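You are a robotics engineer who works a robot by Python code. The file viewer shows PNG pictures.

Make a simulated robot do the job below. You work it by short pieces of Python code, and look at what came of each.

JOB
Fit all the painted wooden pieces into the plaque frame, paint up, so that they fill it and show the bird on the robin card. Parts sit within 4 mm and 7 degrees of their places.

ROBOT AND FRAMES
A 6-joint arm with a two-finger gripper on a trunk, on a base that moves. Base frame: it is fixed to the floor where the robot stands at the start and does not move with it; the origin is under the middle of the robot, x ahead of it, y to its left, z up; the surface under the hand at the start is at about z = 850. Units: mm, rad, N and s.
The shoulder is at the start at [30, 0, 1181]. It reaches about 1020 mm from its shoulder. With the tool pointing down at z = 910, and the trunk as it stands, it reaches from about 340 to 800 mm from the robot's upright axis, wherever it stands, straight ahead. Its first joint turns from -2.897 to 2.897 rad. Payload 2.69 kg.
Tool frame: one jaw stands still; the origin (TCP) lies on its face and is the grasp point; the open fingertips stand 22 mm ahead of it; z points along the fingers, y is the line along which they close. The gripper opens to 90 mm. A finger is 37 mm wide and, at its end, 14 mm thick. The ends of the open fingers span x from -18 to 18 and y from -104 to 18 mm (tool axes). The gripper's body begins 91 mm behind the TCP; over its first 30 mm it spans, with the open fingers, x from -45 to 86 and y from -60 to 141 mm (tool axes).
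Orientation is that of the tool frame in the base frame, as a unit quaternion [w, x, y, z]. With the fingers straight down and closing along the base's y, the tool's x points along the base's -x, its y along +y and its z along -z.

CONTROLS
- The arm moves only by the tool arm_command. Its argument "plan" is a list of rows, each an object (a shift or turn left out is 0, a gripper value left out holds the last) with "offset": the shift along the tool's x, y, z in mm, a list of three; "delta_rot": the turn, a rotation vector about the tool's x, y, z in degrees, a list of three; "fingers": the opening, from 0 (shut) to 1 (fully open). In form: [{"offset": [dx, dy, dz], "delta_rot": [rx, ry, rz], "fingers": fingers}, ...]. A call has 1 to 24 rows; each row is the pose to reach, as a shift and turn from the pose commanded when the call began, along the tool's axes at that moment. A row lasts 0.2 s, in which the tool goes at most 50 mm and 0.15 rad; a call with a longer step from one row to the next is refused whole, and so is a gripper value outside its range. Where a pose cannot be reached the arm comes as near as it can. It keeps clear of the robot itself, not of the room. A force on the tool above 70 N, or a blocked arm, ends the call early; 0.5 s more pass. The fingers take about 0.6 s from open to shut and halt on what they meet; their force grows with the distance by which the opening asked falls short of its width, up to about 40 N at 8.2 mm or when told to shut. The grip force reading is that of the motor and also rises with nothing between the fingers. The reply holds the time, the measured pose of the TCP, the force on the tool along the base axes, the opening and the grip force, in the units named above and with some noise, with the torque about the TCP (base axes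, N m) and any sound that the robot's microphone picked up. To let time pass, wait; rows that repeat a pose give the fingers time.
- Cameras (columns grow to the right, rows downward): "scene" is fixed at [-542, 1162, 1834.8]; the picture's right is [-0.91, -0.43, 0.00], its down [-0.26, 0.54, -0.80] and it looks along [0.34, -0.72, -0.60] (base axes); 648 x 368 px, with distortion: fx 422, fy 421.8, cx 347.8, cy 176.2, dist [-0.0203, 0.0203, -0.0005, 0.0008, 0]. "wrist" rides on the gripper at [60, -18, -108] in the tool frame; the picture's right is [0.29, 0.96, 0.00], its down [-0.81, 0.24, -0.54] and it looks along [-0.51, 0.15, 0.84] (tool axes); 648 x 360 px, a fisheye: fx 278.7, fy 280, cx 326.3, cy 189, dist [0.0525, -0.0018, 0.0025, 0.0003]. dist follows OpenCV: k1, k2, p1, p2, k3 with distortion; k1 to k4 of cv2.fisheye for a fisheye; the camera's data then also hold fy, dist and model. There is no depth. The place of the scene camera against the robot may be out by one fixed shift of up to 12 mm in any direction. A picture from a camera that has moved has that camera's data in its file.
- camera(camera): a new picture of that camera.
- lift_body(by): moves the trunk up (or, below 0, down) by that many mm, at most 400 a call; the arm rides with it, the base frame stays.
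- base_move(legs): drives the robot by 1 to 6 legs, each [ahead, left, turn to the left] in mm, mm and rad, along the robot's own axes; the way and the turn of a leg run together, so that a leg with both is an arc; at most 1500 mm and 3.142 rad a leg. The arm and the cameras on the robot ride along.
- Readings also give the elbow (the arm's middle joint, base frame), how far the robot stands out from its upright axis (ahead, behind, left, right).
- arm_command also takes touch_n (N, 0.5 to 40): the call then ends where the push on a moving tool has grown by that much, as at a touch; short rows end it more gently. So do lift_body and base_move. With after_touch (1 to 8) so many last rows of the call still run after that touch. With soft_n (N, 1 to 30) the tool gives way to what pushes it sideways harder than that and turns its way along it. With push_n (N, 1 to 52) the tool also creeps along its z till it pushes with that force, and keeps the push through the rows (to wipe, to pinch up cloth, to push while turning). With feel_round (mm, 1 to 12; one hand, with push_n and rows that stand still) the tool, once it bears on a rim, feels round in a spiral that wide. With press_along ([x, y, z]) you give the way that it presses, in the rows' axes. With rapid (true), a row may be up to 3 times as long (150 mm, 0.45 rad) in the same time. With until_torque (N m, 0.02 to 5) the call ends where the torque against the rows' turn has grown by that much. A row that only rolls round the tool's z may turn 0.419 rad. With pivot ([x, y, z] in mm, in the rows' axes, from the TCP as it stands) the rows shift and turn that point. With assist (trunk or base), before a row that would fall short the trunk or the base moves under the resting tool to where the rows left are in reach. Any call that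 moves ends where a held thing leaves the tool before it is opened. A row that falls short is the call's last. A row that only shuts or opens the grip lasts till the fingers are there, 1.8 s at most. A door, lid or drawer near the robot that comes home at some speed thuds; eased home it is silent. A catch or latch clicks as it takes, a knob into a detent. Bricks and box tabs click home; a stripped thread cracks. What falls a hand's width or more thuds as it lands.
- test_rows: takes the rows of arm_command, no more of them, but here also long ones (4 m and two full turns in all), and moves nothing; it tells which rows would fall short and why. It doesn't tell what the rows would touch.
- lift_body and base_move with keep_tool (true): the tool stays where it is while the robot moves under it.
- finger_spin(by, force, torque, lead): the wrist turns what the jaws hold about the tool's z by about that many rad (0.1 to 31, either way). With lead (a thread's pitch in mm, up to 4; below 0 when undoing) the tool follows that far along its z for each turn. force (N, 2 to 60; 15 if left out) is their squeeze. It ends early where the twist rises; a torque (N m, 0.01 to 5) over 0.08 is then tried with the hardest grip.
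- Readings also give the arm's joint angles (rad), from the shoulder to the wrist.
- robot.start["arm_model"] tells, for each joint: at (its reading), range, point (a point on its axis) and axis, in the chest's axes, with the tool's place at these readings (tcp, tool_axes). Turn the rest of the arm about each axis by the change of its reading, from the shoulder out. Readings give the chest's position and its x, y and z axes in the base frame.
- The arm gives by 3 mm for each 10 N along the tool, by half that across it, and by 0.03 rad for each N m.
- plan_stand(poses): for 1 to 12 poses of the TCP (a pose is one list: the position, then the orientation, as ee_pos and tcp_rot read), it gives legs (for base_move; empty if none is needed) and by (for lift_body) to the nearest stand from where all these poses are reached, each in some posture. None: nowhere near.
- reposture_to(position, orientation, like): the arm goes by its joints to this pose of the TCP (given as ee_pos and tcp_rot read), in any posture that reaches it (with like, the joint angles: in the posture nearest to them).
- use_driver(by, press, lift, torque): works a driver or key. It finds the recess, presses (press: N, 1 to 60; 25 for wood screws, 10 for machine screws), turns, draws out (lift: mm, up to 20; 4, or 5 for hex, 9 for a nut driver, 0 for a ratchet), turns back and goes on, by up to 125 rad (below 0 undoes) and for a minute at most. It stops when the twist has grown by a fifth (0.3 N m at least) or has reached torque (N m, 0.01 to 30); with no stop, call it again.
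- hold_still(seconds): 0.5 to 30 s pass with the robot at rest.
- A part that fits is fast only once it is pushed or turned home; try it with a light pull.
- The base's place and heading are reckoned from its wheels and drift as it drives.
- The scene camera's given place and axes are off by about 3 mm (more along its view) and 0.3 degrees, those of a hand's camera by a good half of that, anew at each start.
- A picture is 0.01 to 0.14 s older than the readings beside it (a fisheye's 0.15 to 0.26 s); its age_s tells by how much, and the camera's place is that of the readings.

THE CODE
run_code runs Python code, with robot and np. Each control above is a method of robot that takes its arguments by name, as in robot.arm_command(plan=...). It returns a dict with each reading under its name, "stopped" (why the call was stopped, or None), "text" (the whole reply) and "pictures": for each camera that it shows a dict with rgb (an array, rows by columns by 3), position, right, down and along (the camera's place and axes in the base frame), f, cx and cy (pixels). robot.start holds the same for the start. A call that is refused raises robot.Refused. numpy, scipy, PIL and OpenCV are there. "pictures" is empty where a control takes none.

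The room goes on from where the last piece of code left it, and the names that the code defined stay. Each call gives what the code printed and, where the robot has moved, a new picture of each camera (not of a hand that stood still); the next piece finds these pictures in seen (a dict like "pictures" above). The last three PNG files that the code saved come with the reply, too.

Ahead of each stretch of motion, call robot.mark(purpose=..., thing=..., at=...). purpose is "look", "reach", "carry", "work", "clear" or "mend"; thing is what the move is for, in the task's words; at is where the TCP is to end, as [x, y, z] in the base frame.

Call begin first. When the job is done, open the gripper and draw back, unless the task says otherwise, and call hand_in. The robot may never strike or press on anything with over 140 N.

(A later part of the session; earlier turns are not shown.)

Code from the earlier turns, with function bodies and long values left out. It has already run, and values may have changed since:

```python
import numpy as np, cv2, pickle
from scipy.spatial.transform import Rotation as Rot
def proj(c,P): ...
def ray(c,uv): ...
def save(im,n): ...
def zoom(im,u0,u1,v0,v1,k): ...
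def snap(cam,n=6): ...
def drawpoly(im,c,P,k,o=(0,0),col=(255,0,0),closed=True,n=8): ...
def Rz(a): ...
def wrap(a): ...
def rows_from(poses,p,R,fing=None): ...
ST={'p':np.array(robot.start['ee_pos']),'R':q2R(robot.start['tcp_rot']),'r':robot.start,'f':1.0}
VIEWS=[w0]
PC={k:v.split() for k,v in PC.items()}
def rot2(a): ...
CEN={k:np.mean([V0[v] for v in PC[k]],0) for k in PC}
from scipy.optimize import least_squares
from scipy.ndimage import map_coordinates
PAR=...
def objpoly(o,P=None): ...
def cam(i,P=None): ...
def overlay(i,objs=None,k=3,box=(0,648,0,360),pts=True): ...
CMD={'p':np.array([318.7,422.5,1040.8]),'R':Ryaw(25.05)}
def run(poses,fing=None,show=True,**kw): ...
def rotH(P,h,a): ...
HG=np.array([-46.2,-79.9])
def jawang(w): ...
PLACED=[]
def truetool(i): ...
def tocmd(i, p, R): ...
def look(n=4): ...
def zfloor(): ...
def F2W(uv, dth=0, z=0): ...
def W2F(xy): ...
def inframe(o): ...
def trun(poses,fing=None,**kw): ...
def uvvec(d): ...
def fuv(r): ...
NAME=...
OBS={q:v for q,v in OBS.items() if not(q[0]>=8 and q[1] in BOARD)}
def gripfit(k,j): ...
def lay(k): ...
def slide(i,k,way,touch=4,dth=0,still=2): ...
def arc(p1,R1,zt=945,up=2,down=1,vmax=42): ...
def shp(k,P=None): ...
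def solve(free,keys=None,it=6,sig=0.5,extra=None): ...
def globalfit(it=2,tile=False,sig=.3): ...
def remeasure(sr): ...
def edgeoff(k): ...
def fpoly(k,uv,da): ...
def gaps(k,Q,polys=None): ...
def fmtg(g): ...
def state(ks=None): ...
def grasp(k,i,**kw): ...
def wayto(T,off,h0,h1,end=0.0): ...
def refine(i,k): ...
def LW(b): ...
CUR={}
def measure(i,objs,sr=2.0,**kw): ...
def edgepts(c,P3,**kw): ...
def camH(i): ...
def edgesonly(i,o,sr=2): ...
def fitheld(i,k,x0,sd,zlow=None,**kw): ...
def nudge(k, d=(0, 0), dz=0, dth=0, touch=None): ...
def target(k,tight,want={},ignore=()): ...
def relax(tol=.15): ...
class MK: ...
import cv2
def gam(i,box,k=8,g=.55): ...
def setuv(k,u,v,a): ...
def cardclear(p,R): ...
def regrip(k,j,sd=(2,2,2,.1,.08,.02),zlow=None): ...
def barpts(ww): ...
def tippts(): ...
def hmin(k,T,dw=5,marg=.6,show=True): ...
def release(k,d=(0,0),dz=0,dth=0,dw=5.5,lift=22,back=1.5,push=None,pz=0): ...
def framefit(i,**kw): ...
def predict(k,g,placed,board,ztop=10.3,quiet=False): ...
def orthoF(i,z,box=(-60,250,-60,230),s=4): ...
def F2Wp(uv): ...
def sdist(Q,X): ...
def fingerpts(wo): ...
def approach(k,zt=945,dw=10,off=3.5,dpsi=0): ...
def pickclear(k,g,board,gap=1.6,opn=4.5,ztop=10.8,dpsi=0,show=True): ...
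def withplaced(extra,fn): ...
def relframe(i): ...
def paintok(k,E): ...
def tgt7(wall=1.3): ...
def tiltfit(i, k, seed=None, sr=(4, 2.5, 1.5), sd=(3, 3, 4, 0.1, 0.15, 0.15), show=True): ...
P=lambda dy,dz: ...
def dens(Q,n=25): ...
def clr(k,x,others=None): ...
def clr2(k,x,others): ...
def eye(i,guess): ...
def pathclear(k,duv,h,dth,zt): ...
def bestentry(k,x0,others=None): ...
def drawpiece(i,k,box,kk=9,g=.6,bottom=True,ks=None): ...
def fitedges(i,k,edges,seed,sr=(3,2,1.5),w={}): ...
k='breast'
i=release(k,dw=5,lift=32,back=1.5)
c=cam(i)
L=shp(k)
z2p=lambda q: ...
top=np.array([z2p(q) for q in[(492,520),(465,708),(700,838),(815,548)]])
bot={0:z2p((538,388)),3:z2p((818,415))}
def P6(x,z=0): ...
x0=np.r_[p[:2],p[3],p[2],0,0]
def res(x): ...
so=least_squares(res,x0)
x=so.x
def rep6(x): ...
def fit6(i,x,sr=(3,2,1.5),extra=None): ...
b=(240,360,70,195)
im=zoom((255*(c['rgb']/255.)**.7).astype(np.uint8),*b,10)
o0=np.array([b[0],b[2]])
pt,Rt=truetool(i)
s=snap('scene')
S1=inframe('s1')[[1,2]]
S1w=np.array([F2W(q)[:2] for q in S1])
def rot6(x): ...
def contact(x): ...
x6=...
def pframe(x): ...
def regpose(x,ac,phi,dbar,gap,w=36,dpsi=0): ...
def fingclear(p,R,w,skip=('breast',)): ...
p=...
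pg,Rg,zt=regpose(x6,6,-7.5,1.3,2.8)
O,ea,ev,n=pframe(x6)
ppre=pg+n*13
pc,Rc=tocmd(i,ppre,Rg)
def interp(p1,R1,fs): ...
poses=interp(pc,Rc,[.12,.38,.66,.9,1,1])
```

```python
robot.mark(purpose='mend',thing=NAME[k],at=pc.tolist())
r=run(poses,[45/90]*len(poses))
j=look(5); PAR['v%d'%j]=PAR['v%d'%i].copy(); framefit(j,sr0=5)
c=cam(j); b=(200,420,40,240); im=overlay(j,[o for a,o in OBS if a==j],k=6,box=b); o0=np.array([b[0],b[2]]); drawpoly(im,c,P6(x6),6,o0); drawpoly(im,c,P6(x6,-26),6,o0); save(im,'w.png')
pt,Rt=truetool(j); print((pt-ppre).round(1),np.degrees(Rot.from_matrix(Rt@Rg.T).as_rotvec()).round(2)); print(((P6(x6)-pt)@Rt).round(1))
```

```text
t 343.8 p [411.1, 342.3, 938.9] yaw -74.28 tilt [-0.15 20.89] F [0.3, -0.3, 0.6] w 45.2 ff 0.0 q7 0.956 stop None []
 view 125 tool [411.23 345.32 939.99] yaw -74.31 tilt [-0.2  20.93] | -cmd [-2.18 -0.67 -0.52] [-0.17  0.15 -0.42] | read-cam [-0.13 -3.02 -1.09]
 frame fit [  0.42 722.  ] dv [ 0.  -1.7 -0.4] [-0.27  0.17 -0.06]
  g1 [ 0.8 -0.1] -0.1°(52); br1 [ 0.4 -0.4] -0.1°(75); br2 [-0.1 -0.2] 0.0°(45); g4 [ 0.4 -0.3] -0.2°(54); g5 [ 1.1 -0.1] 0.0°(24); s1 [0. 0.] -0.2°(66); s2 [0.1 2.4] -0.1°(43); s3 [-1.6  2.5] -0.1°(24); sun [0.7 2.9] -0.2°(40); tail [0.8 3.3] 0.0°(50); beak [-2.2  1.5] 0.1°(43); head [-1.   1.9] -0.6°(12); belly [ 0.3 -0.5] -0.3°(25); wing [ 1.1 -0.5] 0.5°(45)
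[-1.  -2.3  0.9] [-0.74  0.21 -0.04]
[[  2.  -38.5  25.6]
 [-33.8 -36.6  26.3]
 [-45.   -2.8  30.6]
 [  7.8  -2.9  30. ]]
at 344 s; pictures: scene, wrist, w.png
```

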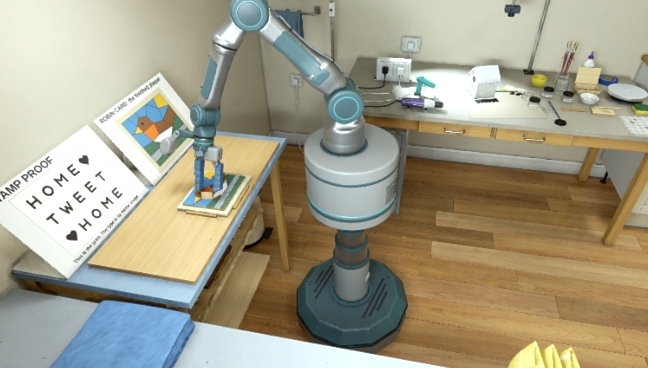

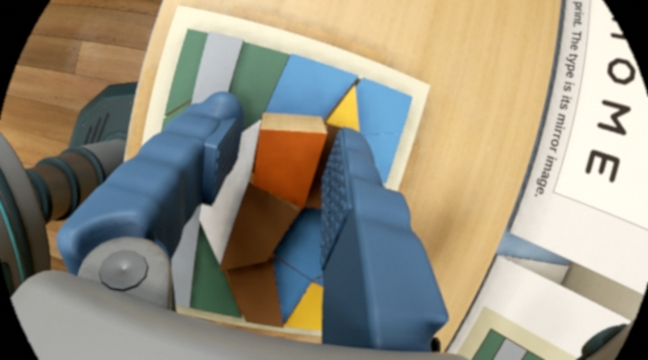

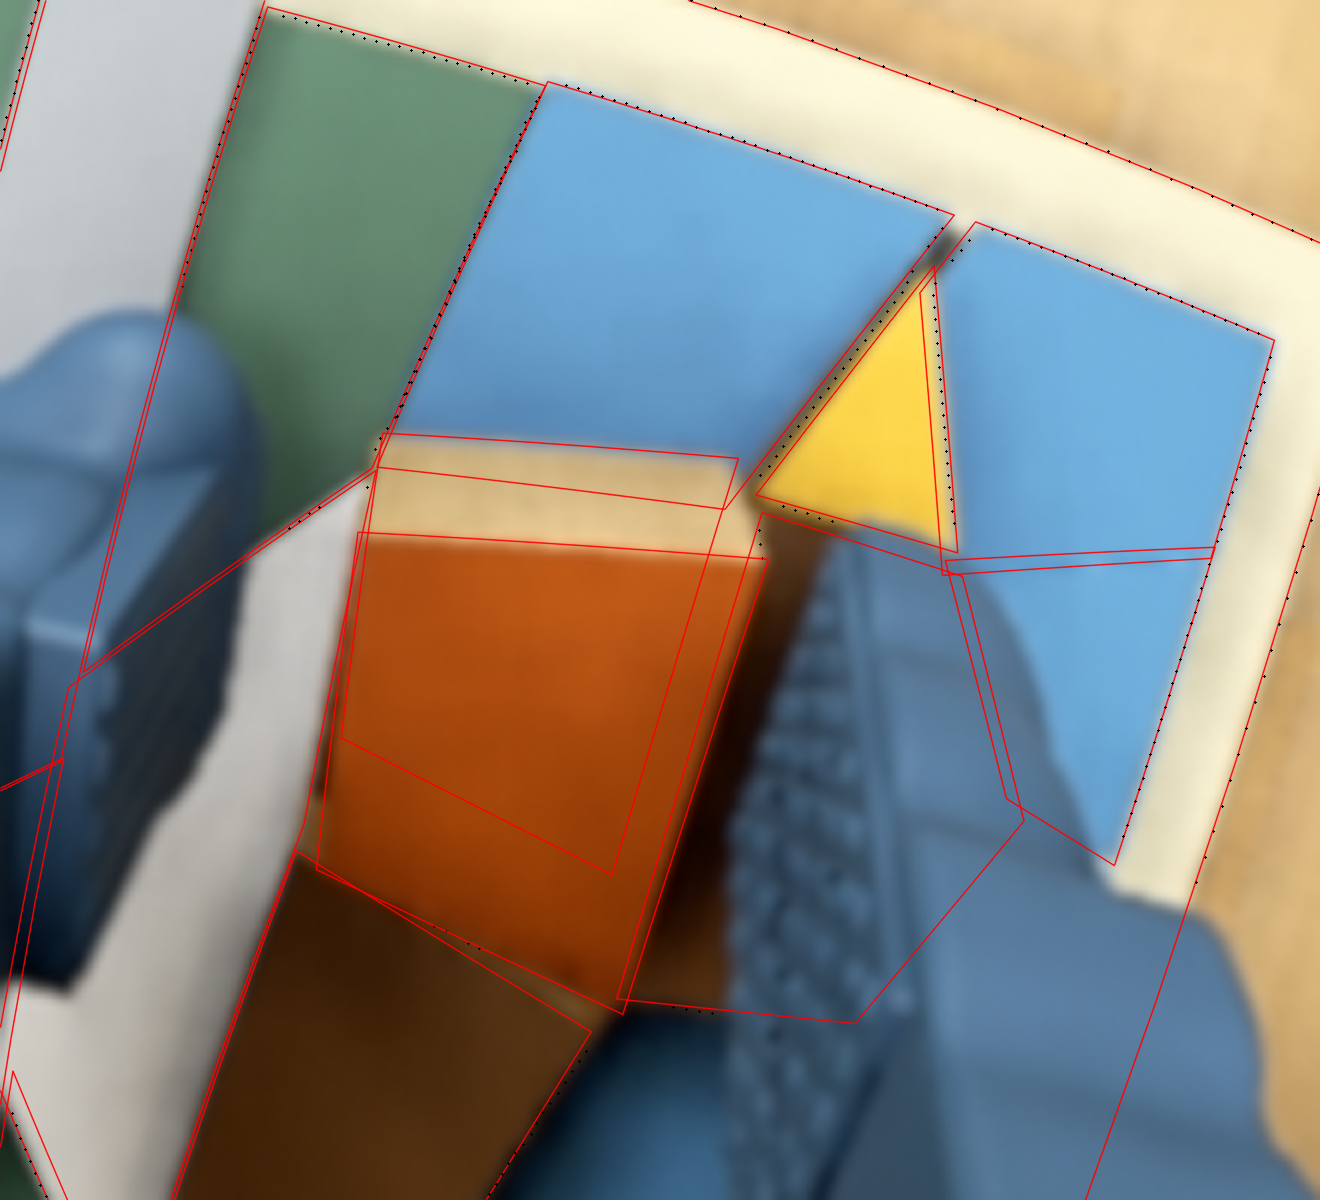

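```python
pg,Rg,zt=regpose(x6,6,-7.5,1.5,0); yv=Rg[:,1]; zv=Rg[:,2]
tp=[pg+yv*2.6-zv*10.5,pg+yv*2.4-zv*6,pg+yv*2-zv*2,pg+yv*.8,pg,pg,pg]
poses=[tocmd(j,p_,Rg) for p_ in tp]
robot.mark(purpose='mend',thing=NAME[k],at=poses[-1][0].tolist())
r=trun(poses,[45/90]*5+[30.5/90]*2,touch_n=7)
i=look(5); PAR['v%d'%i]=PAR['v%d'%j].copy(); framefit(i,sr0=4)
x7,E=fit6(i,x6,sr=(4,2.5,1.5),extra=lambda x:np.r_[contact(x)*1,(x[4:]-x6[4:])*20]); rep6(x7)
def show6(i,x,b=(200,420,40,240),kk=6):
    c=cam(i); im=overlay(i,[o for a,o in OBS if a==i],k=kk,box=b); o0=np.array([b[0],b[2]])
    for z,col in((0,(255,0,255)),(-26,(0,255,255))):
        q=(proj(c,P6(x,z))-o0+.5)*kk-.5; cv2.polylines(im,[np.round(q).astype(np.int32)],True,col,1,cv2.LINE_AA)
    save(im,'w.png')
show6(i,x7)
pt,Rt=truetool(i); print((pt-pg).round(1),np.degrees(Rot.from_matrix(Rt@Rg.T).as_rotvec()).round(2)); print(((P6(x7)-pt)@Rt).round(1))
```

```text
t 345.9 p [407.6, 349.4, 928.2] yaw -74.09 tilt [-0.05 21.6 ] F [0.1, -0.5, -0.4] w 34.1 ff 15.6 q7 0.834 stop None []
 view 126 tool [406.83 351.31 929.16] yaw -74.22 tilt [ 0.09 21.8 ] | -cmd [-3.18 -0.61  1.79] [ 0.03  0.02 -0.43] | read-cam [ 0.77 -1.91 -0.96]
 frame fit [  0.37 605.  ] dv [ 0.5 -1.2 -1.7] [-0.25  0.19  0.03]
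  g1 [ 0.8 -0.1] -0.1°(54); g2 [ 0.5 -0.1] 0.0°(4); br1 [ 0.4 -0.4] -0.1°(82); br2 [-0.1 -0.2] 0.0°(28); g4 [ 0.4 -0.3] -0.2°(47); s1 [0. 0.] -0.2°(62); s2 [0.1 2.4] -0.1°(45); s3 [-1.6  2.5] -0.1°(21); sun [0.7 2.9] -0.2°(19); tail [0.8 3.3] 0.0°(20); beak [-2.2  1.5] 0.1°(33); belly [ 0.3 -0.5] -0.3°(16); wing [ 1.1 -0.5] 0.5°(50)
[ 0  0  0 31]
  uvh [[48.9, 62.2, 41.7], [82.3, 65.4, 28.9], [91.3, 99.8, 24.2], [41.9, 97.9, 43.0]]
  uvh [[39.7, 61.3, 17.4], [73.1, 64.5, 4.6], [82.1, 98.9, -0.1], [32.7, 96.9, 18.7]]
  tilt [-2.1 20.7] yaw 2.1
[-0.5  0.7  0.9] [ 0.22 -0.11  0.08]
[[ -0.7 -35.2  11.6]
 [-36.5 -33.6  11.5]
 [-48.2   0.   15.7]
 [  4.7   0.5  16.2]]
at 346 s; pictures: scene, wrist, w.png
```

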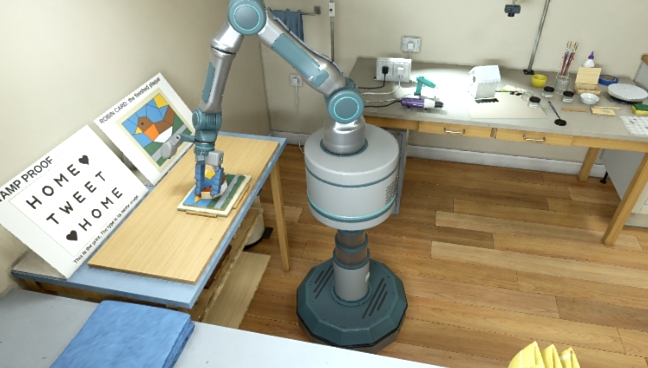

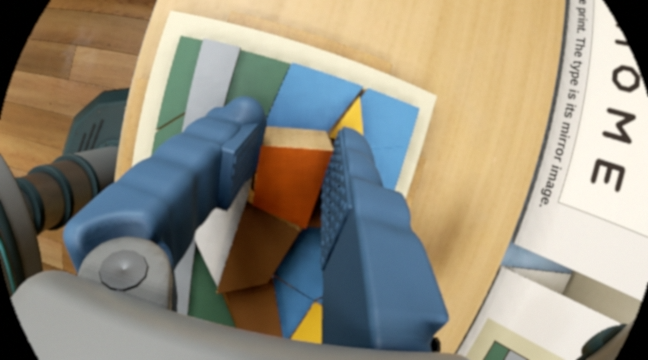

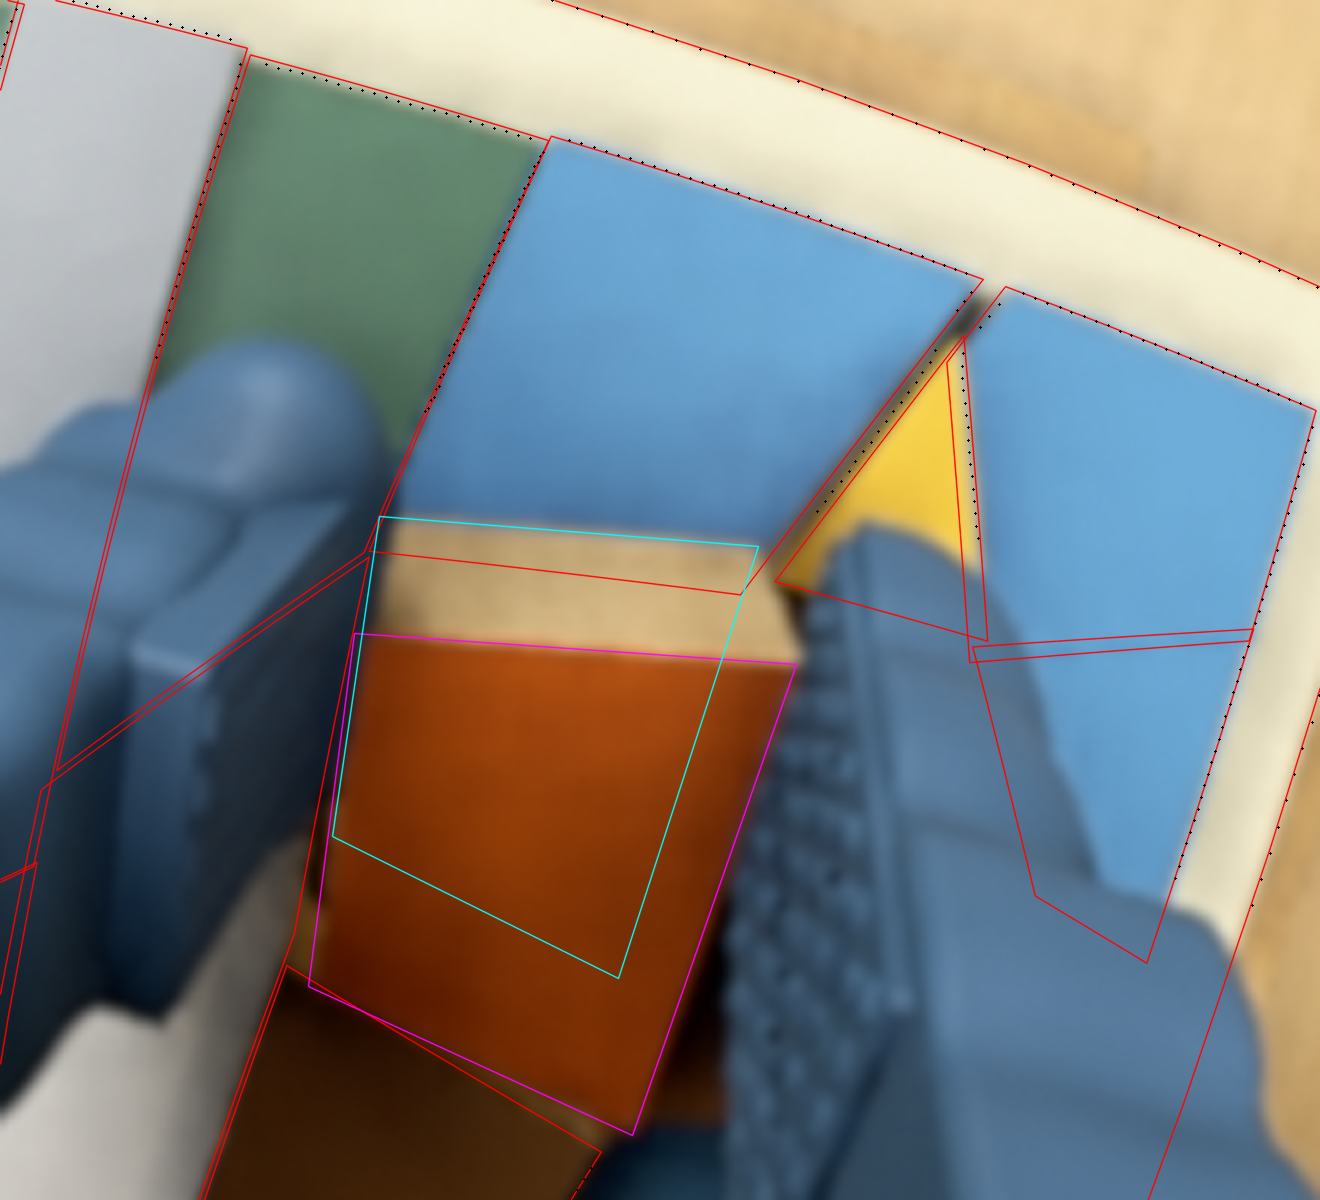

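```python
def redfit(i,x,pri=None,sd=(2,2,2,.05,.04,.04),srs=(4,3,2),ex=None):
    # edges of the orange face by hue, robust to shade
    c=cam(i); g=c['rgb'].astype(float); hue=(g[...,0]-g[...,1])/(g[...,0]+g[...,1]+8); mk=VIEWS[i]['mask']; x0=x.copy() if pri is None else pri
    for s in srs:
        Q=P6(x); E=[]
        for j_ in range(4):
            for f_ in np.linspace(.08,.92,22):
                X=Q[j_]*(1-f_)+Q[(j_+1)%4]*f_; q=proj(c,np.array([X,X+(Q[(j_+1)%4]-Q[j_])*.02,Q.mean(0)])); t=(q[1]-q[0])/np.linalg.norm(q[1]-q[0]); n_=np.array([t[1],-t[0]])
                if n_@(q[2]-q[0])>0: n_=-n_
                ss=np.arange(-s-2,s+2.01,.25); S=q[0]+ss[:,None]*n_
                pr=np.stack([map_coordinates(g[...,ch],[S[:,1],S[:,0]],order=1) for ch in range(3)],1); a,b=pr[:4].mean(0),pr[-4:].mean(0)
                if (a[0]-a[1])/(a[0]+a[1]+8)<.33 or (b[0]-b[1])/(b[0]+b[1]+8)>.3 or b[2]>b[0]*1.1 and j_ in(0,2): continue
                u_=(pr-a)@(b-a)/((b-a)@(b-a)); m=np.where((u_[:-1]<.5)&(u_[1:]>=.5))[0]
                if len(m)!=1: continue
                m=m[0]; E.append([j_,*(S[m]+(S[m+1]-S[m])*(.5-u_[m])/(u_[m+1]-u_[m]))])
        E=np.array(E); jj=E[:,0].astype(int); rr=ray(c,E[:,1:3])
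        def res(x):
            Q=P6(x)-c['position']; N=np.cross(Q,np.roll(Q,-1,0)); N/=np.linalg.norm(N,axis=1)[:,None]; r=(N[jj]*rr).sum(1)*279
            return np.r_[np.sign(r)*np.sqrt(np.log1p((r/.5)**2))*.5,(x-x0)/np.array(sd),ex(x) if ex else []]
        x=least_squares(res,x,x_scale=[1,1,1,.02,.02,.02]).x
    print(np.bincount(jj,minlength=4)); return x,E
c=cam(i); z6=lambda q:np.array([200+(q[0]+.5)/6-.5,40+(q[1]+.5)/6-.5])
x7,E=redfit(i,x7,ex=lambda x:np.r_[(proj(c,P6(x,-26))[3]-z6((768,548)))*1,(proj(c,P6(x))[3]-z6((805,661)))*1,contact(x)*.7]); rep6(x7)
b=(235,355,115,240); kk=10; im=zoom((255*(c['rgb']/255.)**.6).astype(np.uint8),*b,kk); o0=np.array([b[0],b[2]]); drawpoly(im,c,P6(x7),kk,o0); drawpoly(im,c,P6(x7,-26),kk,o0)
for q in E[:,1:3]: cv2.circle(im,tuple(np.round((q-o0+.5)*kk-.5).astype(int)),2,(0,0,0),-1)
save(im,'w.png'); print(((P6(x7)-pt)@Rt).round(1))
```

```text
[12 12  2 22]
  uvh [[48.9, 62.7, 41.8], [82.3, 66.0, 29.1], [91.3, 100.4, 24.6], [41.9, 98.4, 43.4]]
  uvh [[39.7, 61.9, 17.5], [73.0, 65.2, 4.8], [82.1, 99.7, 0.3], [32.7, 97.6, 19.1]]
  tilt [-1.6 20.8] yaw 2.1
[[ -0.7 -34.7  11.5]
 [-36.5 -33.   11.5]
 [-48.1   0.7  15.4]
 [  4.8   1.   15.9]]
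at 346 s; pictures: w.png
```

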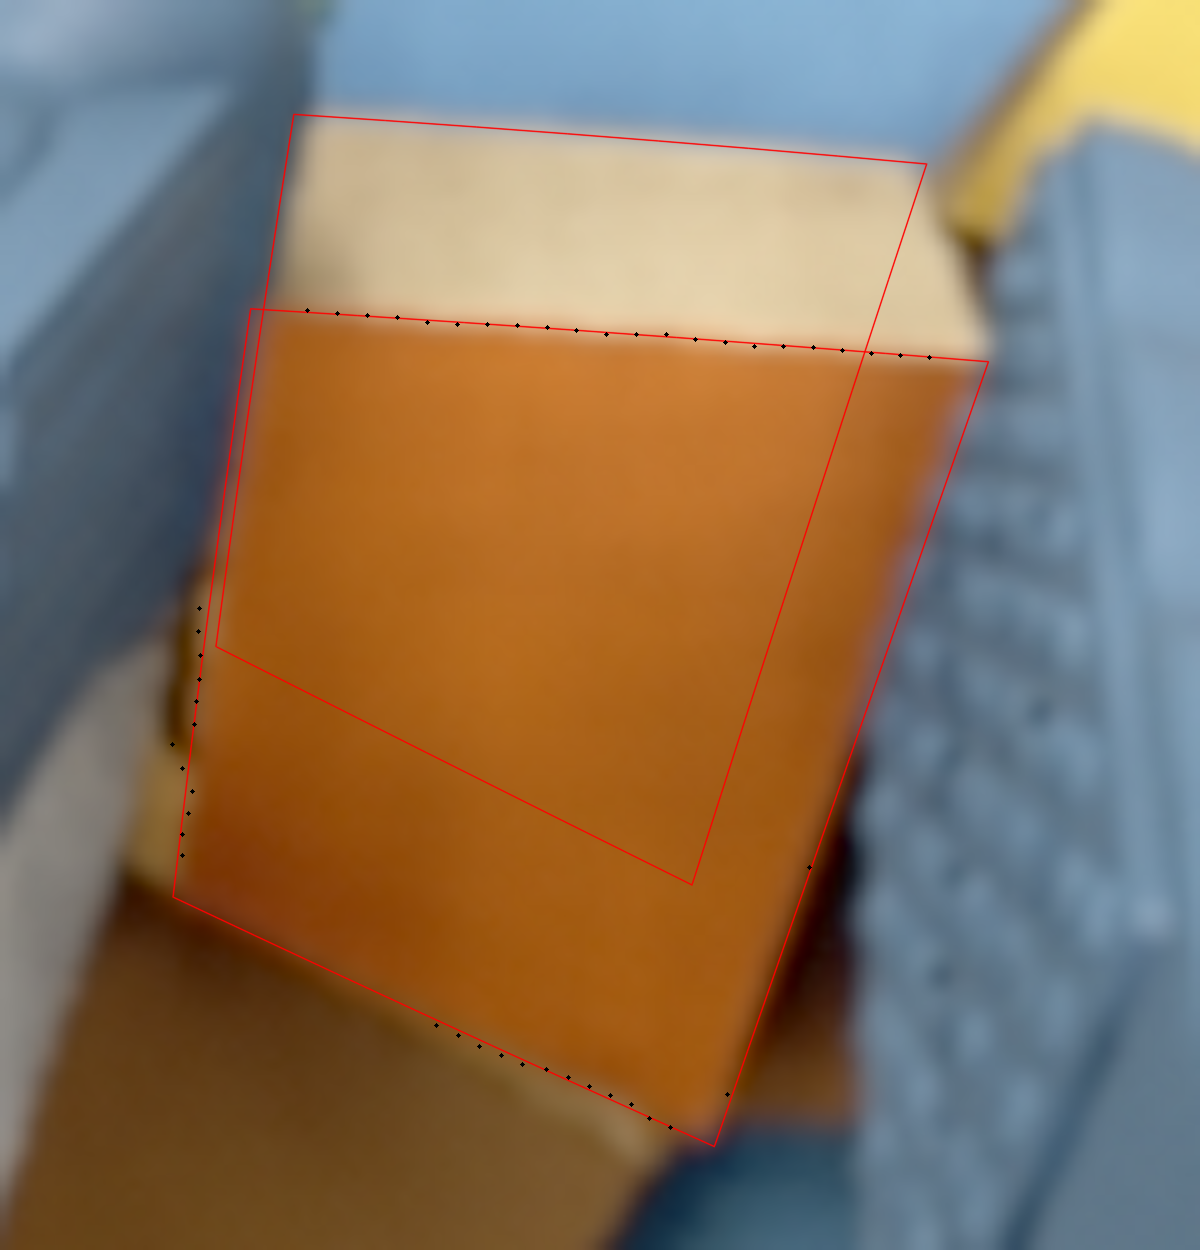

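```python
HP={}
def setheld(i,x):
    pt,Rt=truetool(i); HP['R']=Rt.T@rot6(x); HP['t']=Rt.T@(x[:3]-pt)
def x_of(p,R):
    n=R[:,2]; ax=np.cross([0,0,1],n); s=np.linalg.norm(ax); rv=ax/s*np.arcsin(min(1,s)) if s>1e-9 else np.zeros(3)
    M=Rot.from_rotvec(rv).as_matrix().T@R; return np.r_[p,np.arctan2(M[1,0],M[0,0]),rv[:2]]
def heldx(i):
    pt,Rt=truetool(i); return x_of(pt+Rt@HP['t'],Rt@HP['R'])
def toolx(x):
    R=rot6(x)@HP['R'].T; return x[:3]-R@HP['t'],R
def levelx(u,v,h,a,pitch=0):
    p=F2W(CEN[k]+[u,v],np.radians(a),zfloor()+26+h); return np.r_[p[:2],p[3],p[2],(uvvec((0,1))*np.radians(pitch))[:2]]
def clr3(x):
    P=np.vstack([dens(P6(x,z),14) for z in np.linspace(-26,0,14)]); out={}
    for o in('s1','wing','head','belly','beak','s5'):
        d=np.maximum(sdist(objpoly(o)[:,:2],P[:,:2]),P[:,2]-PAR['p_'+o][3]); out[o]=round(float(d.min()),1)
    out['floor']=round(float(P[:,2].min()-zfloor()),1); return out
def blend(xa,xb,fr,ft,up=0):
    piv=np.r_[(L[0]+L[3])/2,-26]; Ra,Rb=rot6(xa),rot6(xb); pa,pb=xa[:3]+Ra@piv,xb[:3]+Rb@piv
    R=Rot.from_rotvec(Rot.from_matrix(Rb@Ra.T).as_rotvec()*fr).as_matrix()@Ra; p=pa+(pb-pa)*ft+[0,0,up]; return x_of(p-R@piv,R)
setheld(i,x7); xA=levelx(-1.5,.7,19,-.2)
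XS=[blend(x7,xA,fr,ft,up) for fr,ft,up in((.04,0,1),(.2,0,1.5),(.45,.1,1.5),(.7,.35,1.2),(.9,.75,.5),(1,1,0))]
print(clr3(x7))
for x_ in XS: p_,R_=toolx(x_); print(clr3(x_),fingclear(p_,R_,34.1))
for h in(9,8,7): p_,R_=toolx(levelx(.5,.8,h,-.2)); print(h,fingclear(p_,R_,34.1),fingclear(p_,R_,42))
```

```text
{'s1': 0.5, 'wing': 0.3, 'head': -1.3, 'belly': 0.9, 'beak': 1.2, 's5': 3.0, 'floor': 0.3}
{'s1': 1.5, 'wing': 0.7, 'head': -1.2, 'belly': 0.9, 'beak': 1.2, 's5': 2.9, 'floor': 2.0} [[(4.8, 'belly'), (14.0, 'g4')], [(5.8, 'head'), (14.1, 'beak')]]
{'s1': 1.7, 'wing': 1.8, 'head': -0.9, 'belly': 0.9, 'beak': 1.3, 's5': 4.1, 'floor': 5.3} [[(6.7, 'belly'), (15.2, 'g4')], [(7.4, 'head'), (14.6, 'beak')]]
{'s1': 2.4, 'wing': 3.1, 'head': -0.3, 'belly': 0.9, 'beak': 1.7, 's5': 4.5, 'floor': 9.8} [[(8.8, 'belly'), (16.5, 'g4')], [(9.1, 'head'), (14.6, 'beak')]]
{'s1': 2.9, 'wing': 3.6, 'head': 0.2, 'belly': 0.8, 'beak': 1.3, 's5': 4.3, 'floor': 14.2} [[(10.7, 'belly'), (17.5, 'g4')], [(10.3, 'head'), (14.3, 'beak')]]
{'s1': 3.1, 'wing': 3.5, 'head': 0.5, 'belly': 0.8, 'beak': 0.8, 's5': 3.5, 'floor': 17.5} [[(11.7, 'belly'), (18.1, 'g4')], [(10.9, 'head'), (13.6, 'beak')]]
{'s1': 2.9, 'wing': 3.2, 'head': 0.6, 'belly': 0.8, 'beak': 1.1, 's5': 3.0, 'floor': 19.0} [[(12.1, 'belly'), (18.2, 'g4')], [(11.0, 'head'), (13.2, 'beak')]]
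9 [[(2.1, 'belly'), (8.2, 'g4')], [(1.0, 'head'), (3.2, 'beak')]] [[(1.3, 'belly'), (7.3, 'g4')], [(1.0, 'head'), (3.2, 'beak')]]
8 [[(1.1, 'belly'), (7.2, 'g4')], [(0.0, 'head'), (2.2, 'beak')]] [[(0.3, 'belly'), (6.3, 'g4')], [(0.0, 'head'), (2.2, 'beak')]]
7 [[(0.1, 'belly'), (6.2, 'g4')], [(-1.0, 'head'), (1.2, 'beak')]] [[(-0.7, 'belly'), (5.3, 'g4')], [(-1.0, 'head'), (1.2, 'beak')]]
at 346 s; pictures: none, as the robot has not moved
```

```python
poses=[tocmd(i,*toolx(x_)) for x_ in XS]; poses+=[poses[-1]]
robot.mark(purpose='mend',thing=NAME[k],at=poses[-1][0].tolist())
r=trun(poses,touch_n=6); print(fuv(r),r['ft_torque'])
j=look(5); PAR['v%d'%j]=PAR['v%d'%i].copy(); framefit(j,sr0=5); i=j
xh=heldx(i); rep6(xh); x8,E=redfit(i,xh,sd=(1,1,1,.03,.03,.05)); rep6(x8); print(clr3(x8)); show6(i,x8)
```

```text
t 347.6 p [404.7, 359.8, 931.8] yaw -74.93 tilt [6.62 2.43] F [0.0, 0.5, 0.4] w 34.1 ff 15.8 q7 2.224 stop None []
[-0.48  0.12  0.4 ] [0.0, 0.0, 0.01]
 view 127 tool [404.   361.02 931.44] yaw -74.94 tilt [6.65 2.59] | -cmd [-2.42 -1.19 -0.25] [ 0.19  0.02 -0.05] | read-cam [ 0.7  -1.22  0.36]
 frame fit [  0.48 710.  ] dv [ 1.4 -1.2  0.4] [ 0.27  0.24 -0.28]
  g1 [ 0.8 -0.1] -0.1°(55); g3 [0.3 0. ] -0.1°(3); g2 [ 0.5 -0.1] 0.0°(4); br1 [ 0.4 -0.4] -0.1°(84); br2 [-0.1 -0.2] 0.0°(36); g4 [ 0.4 -0.3] -0.2°(50); g5 [ 1.1 -0.1] 0.0°(21); s1 [0. 0.] -0.2°(72); s2 [0.1 2.4] -0.1°(50); s3 [-1.6  2.5] -0.1°(25); sun [0.7 2.9] -0.2°(32); tail [0.8 3.3] 0.0°(51); beak [-2.2  1.5] 0.1°(39); head [-1.   1.9] -0.6°(5); belly [ 0.3 -0.5] -0.3°(11); wing [ 1.1 -0.5] 0.5°(52)
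  uvh [[42.1, 63.5, 44.7], [77.9, 65.6, 44.3], [89.1, 99.6, 44.2], [36.2, 99.4, 44.9]]
  uvh [[41.8, 63.5, 18.7], [77.6, 65.6, 18.3], [88.8, 99.7, 18.2], [35.9, 99.4, 18.9]]
  tilt [0.1 0.7] yaw -0.1
[12 16  6 22]
  uvh [[42.2, 63.3, 44.8], [78.0, 65.4, 44.2], [89.1, 99.5, 44.1], [36.3, 99.2, 45.0]]
  uvh [[41.7, 63.4, 18.8], [77.5, 65.5, 18.2], [88.7, 99.6, 18.1], [35.8, 99.3, 19.0]]
  tilt [0.2 1. ] yaw -0.1
{'s1': 2.7, 'wing': 3.9, 'head': -0.7, 'belly': 2.1, 'beak': 0.2, 's5': 2.8, 'floor': 18.1}
at 348 s; pictures: scene, wrist, w.png
```

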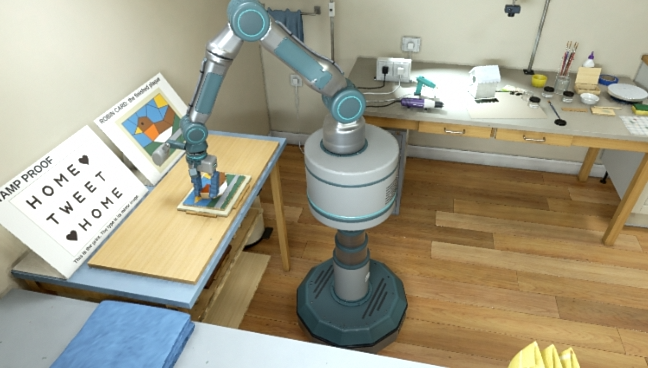

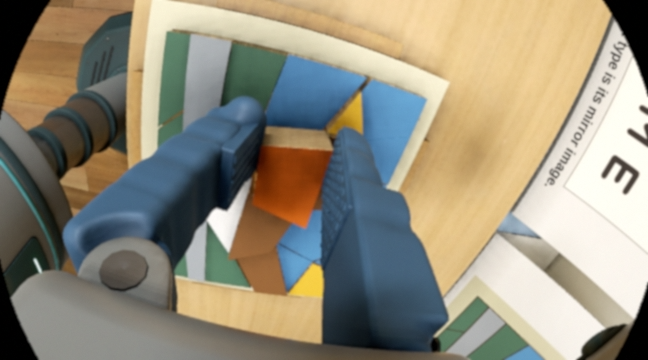

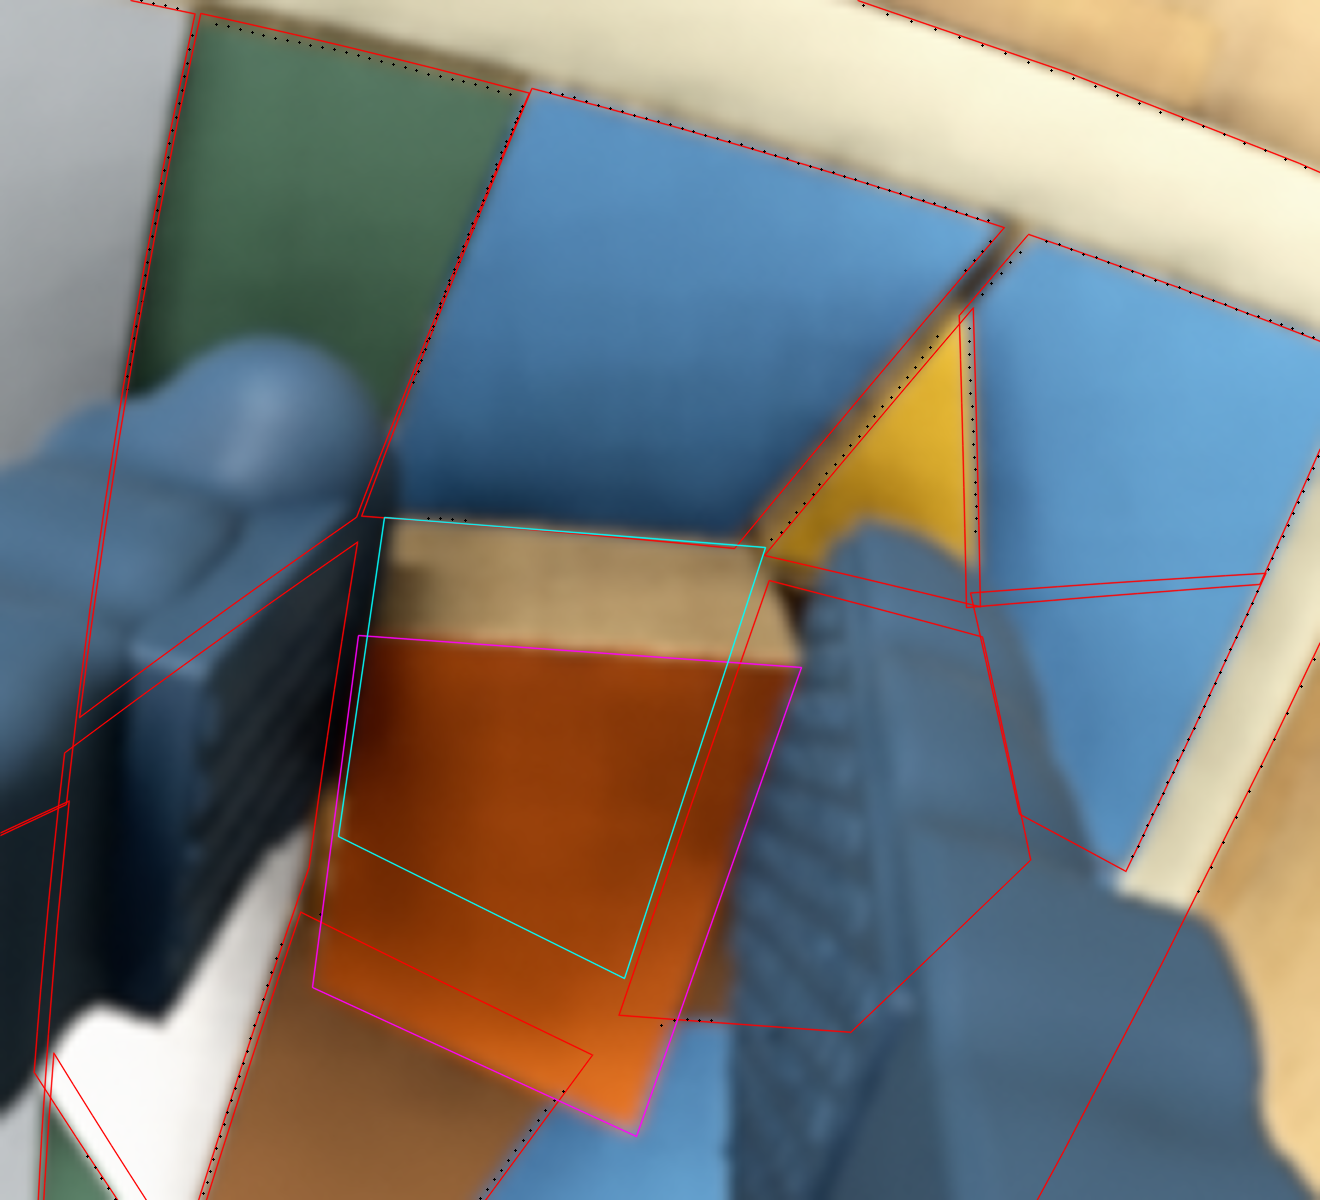

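```python
setheld(i,x8)
XS=[levelx(u,v,h,-.3) for u,v,h in((-.3,1.6,18.5),(1.1,1.3,18),(1.1,1.2,16.5),(1.1,1.2,14),(.8,1.2,11.5),(.5,1.2,9.5))]
poses=[tocmd(i,*toolx(x_)) for x_ in XS]; poses+=[poses[-1]]
robot.mark(purpose='mend',thing=NAME[k],at=poses[-1][0].tolist())
r=trun(poses,touch_n=3); print(fuv(r),r['ft_torque'])
j=look(5); PAR['v%d'%j]=PAR['v%d'%i].copy(); framefit(j,sr0=4); i=j
xh=heldx(i); x8,E=redfit(i,xh,sd=(1,1,1,.03,.03,.05)); rep6(x8); print(clr3(x8),W2F(x8[:2])-CEN[k]); show6(i,x8); print(fingclear(*truetool(i),34.1),fingclear(*truetool(i),44))
```

```text
t 349.4 p [403.4, 358.7, 922.4] yaw -75.44 tilt [6.43 1.39] F [0.3, 0.1, 0.0] w 34.1 ff 15.9 q7 2.271 stop None []
[-0.02  0.32  0.  ] [0.02, -0.01, 0.01]
 view 128 tool [404.94 360.45 920.67] yaw -75.41 tilt [6.61 1.38] | -cmd [-1.33  0.2  -1.58] [ 0.08  0.14 -0.38] | read-cam [-1.54 -1.75  1.73]
 frame fit [  0.49 741.  ] dv [-1.1 -2.2  1.1] [-0.02  0.17 -0.04]
  g1 [ 0.8 -0.1] -0.1°(59); g3 [0.3 0. ] -0.1°(5); g2 [ 0.5 -0.1] 0.0°(3); br1 [ 0.4 -0.4] -0.1°(87); br2 [-0.1 -0.2] 0.0°(43); g4 [ 0.4 -0.3] -0.2°(55); g5 [ 1.1 -0.1] 0.0°(20); s1 [0. 0.] -0.2°(85); s2 [0.1 2.4] -0.1°(53); s3 [-1.6  2.4] -0.1°(26); sun [0.7 2.9] -0.2°(30); tail [0.8 3.3] 0.0°(52); beak [-2.2  1.5] 0.1°(34); head [-1.   1.9] -0.6°(3); belly [ 0.3 -0.5] -0.3°(14); wing [ 1.1 -0.5] 0.5°(54)
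[12 14  7 22]
  uvh [[43.8, 61.4, 35.5], [79.6, 63.2, 35.6], [91.0, 97.2, 35.6], [38.2, 97.3, 35.4]]
  uvh [[43.8, 61.3, 9.5], [79.6, 63.1, 9.6], [91.1, 97.1, 9.6], [38.2, 97.3, 9.4]]
  tilt [-0.1 -0.1] yaw -0.6
{'s1': 0.6, 'wing': 1.4, 'head': 1.7, 'belly': -0.1, 'beak': 3.0, 's5': 2.8, 'floor': 9.4} [ 0.13 -0.1 ]
[[(2.5, 'belly'), (8.3, 'g4')], [(1.1, 'head'), (3.1, 'beak')]] [[(1.9, 'belly'), (7.2, 'br1')], [(1.1, 'head'), (3.1, 'beak')]]
at 349 s; pictures: scene, wrist, w.png
```

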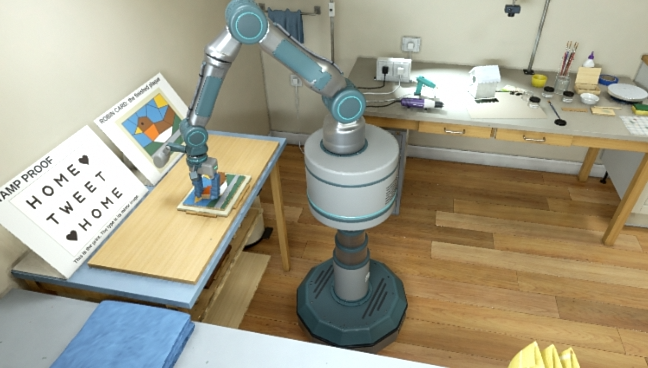

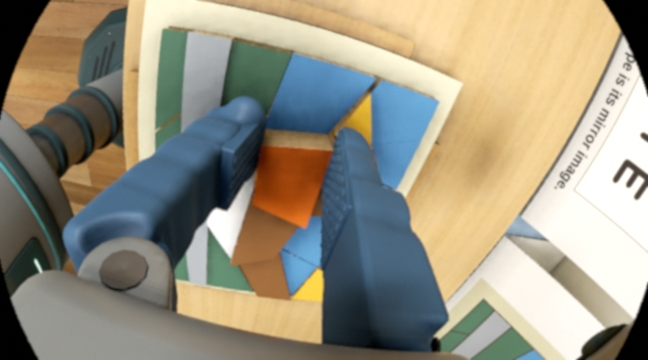

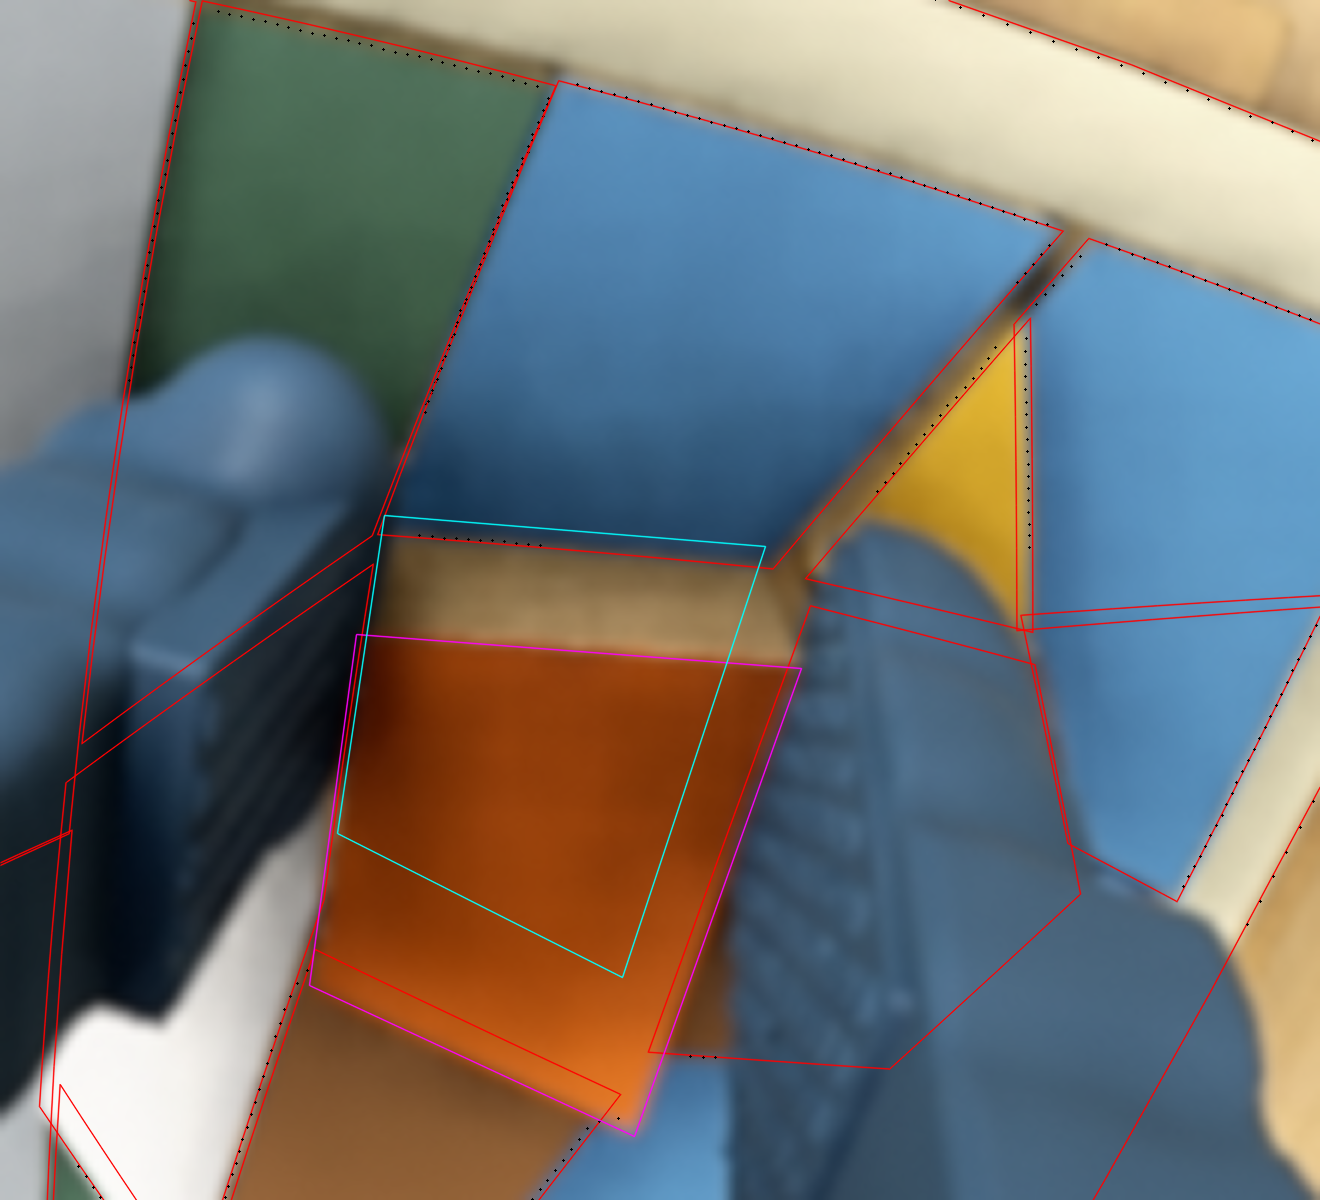

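```python
p=CMD['p']+uvvec((-.2,1.5))+[0,0,-.7]; R=CMD['R']
robot.mark(purpose='mend',thing=NAME[k],at=p.tolist())
r=trun([(p,R)]*3+[(p+uvvec((0,.6)),R)]*2,[ST['f']]*3+[43/90]*2,touch_n=6); print(fuv(r))
j=look(5); PAR['v%d'%j]=PAR['v%d'%i].copy(); framefit(j,sr0=4); i=j
show6(i,levelx(.3,.6,0,-.5))
```

```text
t 350.8 p [406.2, 358.6, 919.9] yaw -75.44 tilt [6.43 1.39] F [-0.5, -0.1, -0.9] w 43.2 ff 0.0 q7 2.265 stop None []
[-0.03 -0.51 -0.9 ]
 view 129 tool [406.11 360.47 920.88] yaw -75.53 tilt [6.44 1.32] | -cmd [-2.15 -0.48 -0.68] [ 0.03  0.32 -0.5 ] | read-cam [ 0.09 -1.87 -0.98]
 frame fit [  0.48 788.  ] dv [ 0.7 -1.5  0.3] [-0.03  0.37  0.05]
  g1 [ 0.8 -0.1] -0.1°(58); g3 [0.3 0. ] -0.1°(3); br1 [ 0.4 -0.4] -0.1°(78); br2 [-0.1 -0.2] 0.0°(51); g4 [ 0.4 -0.3] -0.2°(66); g5 [ 1.1 -0.1] 0.0°(20); s1 [0. 0.] -0.2°(94); s2 [0.1 2.4] -0.1°(55); s3 [-1.6  2.5] -0.2°(25); sun [0.7 2.9] -0.2°(31); tail [0.8 3.3] 0.0°(53); beak [-2.2  1.5] 0.1°(34); head [-1.   1.9] -0.6°(6); belly [ 0.3 -0.5] -0.3°(18); wing [ 1.1 -0.5] 0.5°(81)
at 351 s; pictures: scene, wrist, w.png
```

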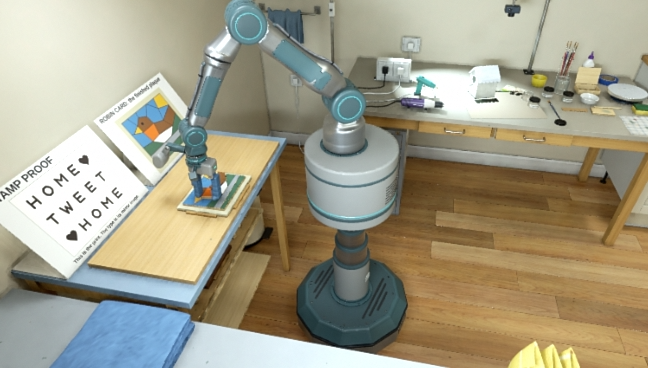

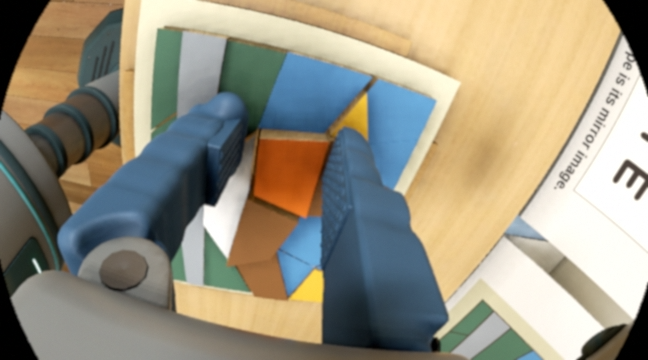

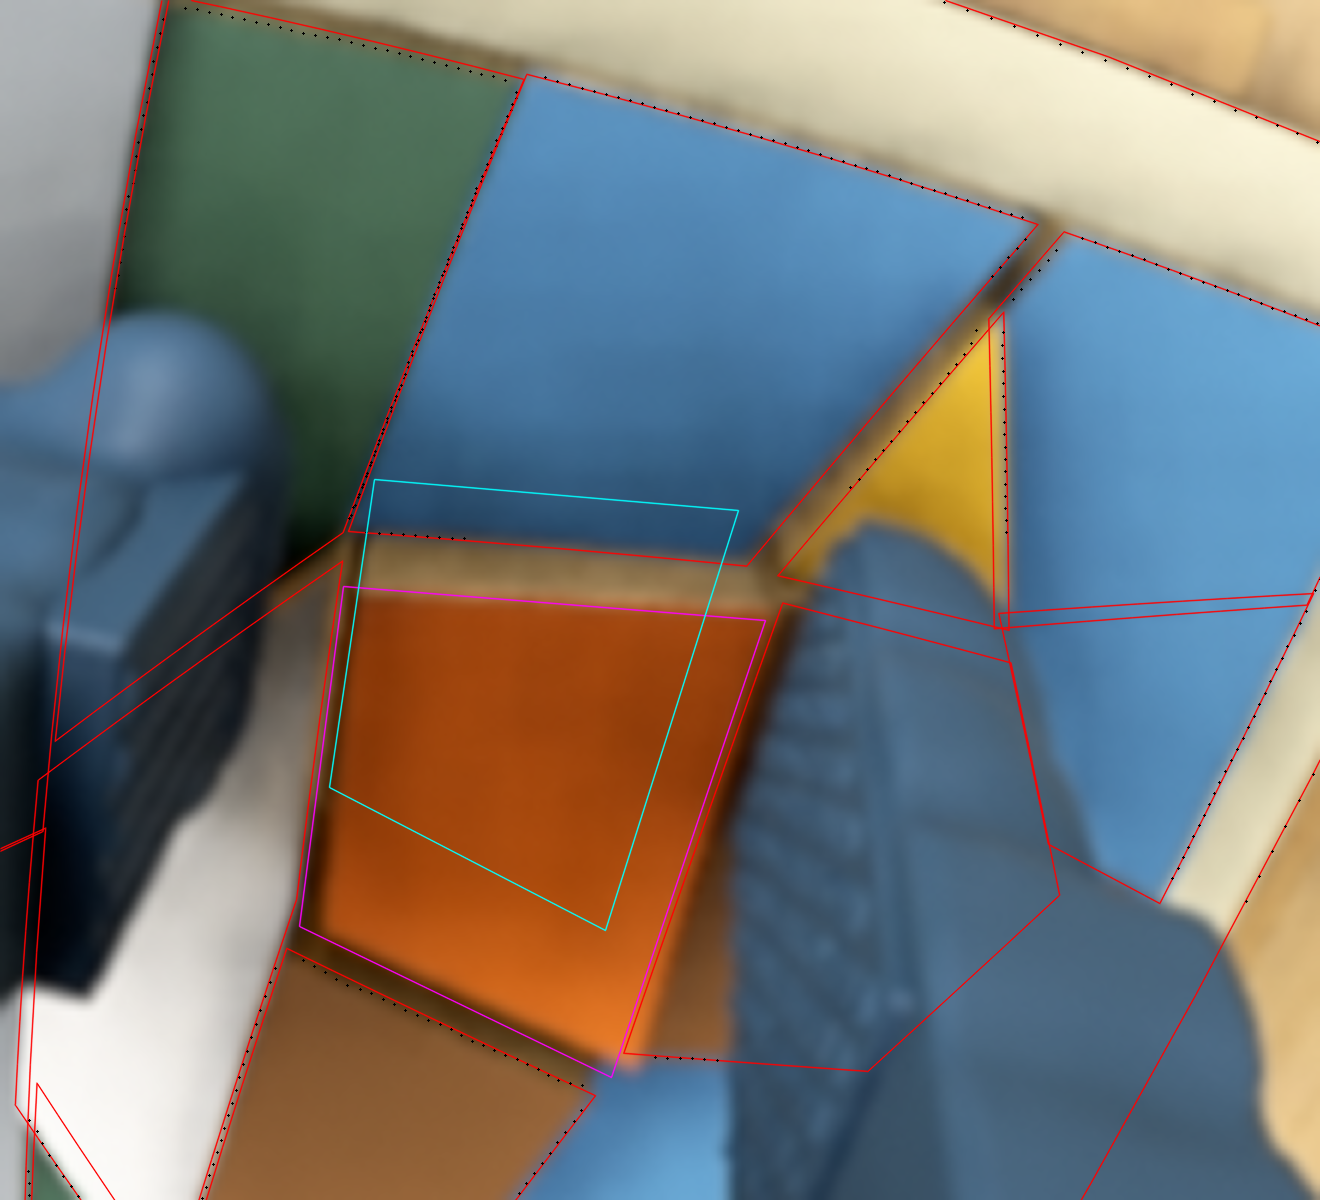

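```python
x9,E=redfit(i,levelx(-.3,2.2,0,0),sd=(3,3,3,.05,.1,.1),srs=(4,3,2,2)); rep6(x9); print(W2F(x9[:2])-CEN[k])
x10,E=redfit(i,levelx(-.3,2.2,0,0),sd=(3,3,.05,.05,.001,.001),srs=(4,3,2,2)); rep6(x10); print(W2F(x10[:2])-CEN[k])
c=cam(i); b=(235,355,115,240); kk=10; im=zoom((255*(c['rgb']/255.)**.6).astype(np.uint8),*b,kk); o0=np.array([b[0],b[2]]); drawpoly(im,c,P6(x10),kk,o0)
for q in E[:,1:3]: cv2.circle(im,tuple(np.round((q-o0+.5)*kk-.5).astype(int)),2,(0,0,0),-1)
save(im,'w.png')
s=snap('scene'); save(zoom(s['rgb'],165,265,150,225,10),'z.png')
```

```text
[22 12 18 22]
  uvh [[42.5, 61.9, 30.7], [78.1, 65.0, 28.2], [88.3, 99.4, 27.3], [35.6, 97.7, 31.1]]
  uvh [[40.6, 61.8, 4.8], [76.2, 64.9, 2.2], [86.5, 99.3, 1.4], [33.8, 97.6, 5.2]]
  tilt [-0.2  4.1] yaw 1.4
[-1.75  1.04]
[22 11 17 22]
  uvh [[44.5, 62.8, 26.0], [80.2, 65.8, 26.0], [90.6, 100.2, 26.0], [37.7, 98.6, 26.0]]
  uvh [[44.5, 62.8, 0.0], [80.2, 65.8, -0.0], [90.6, 100.2, -0.0], [37.7, 98.6, 0.0]]
  tilt [0. 0.] yaw 1.3
[0.34 1.9 ]
at 351 s; pictures: w.png, z.png
```

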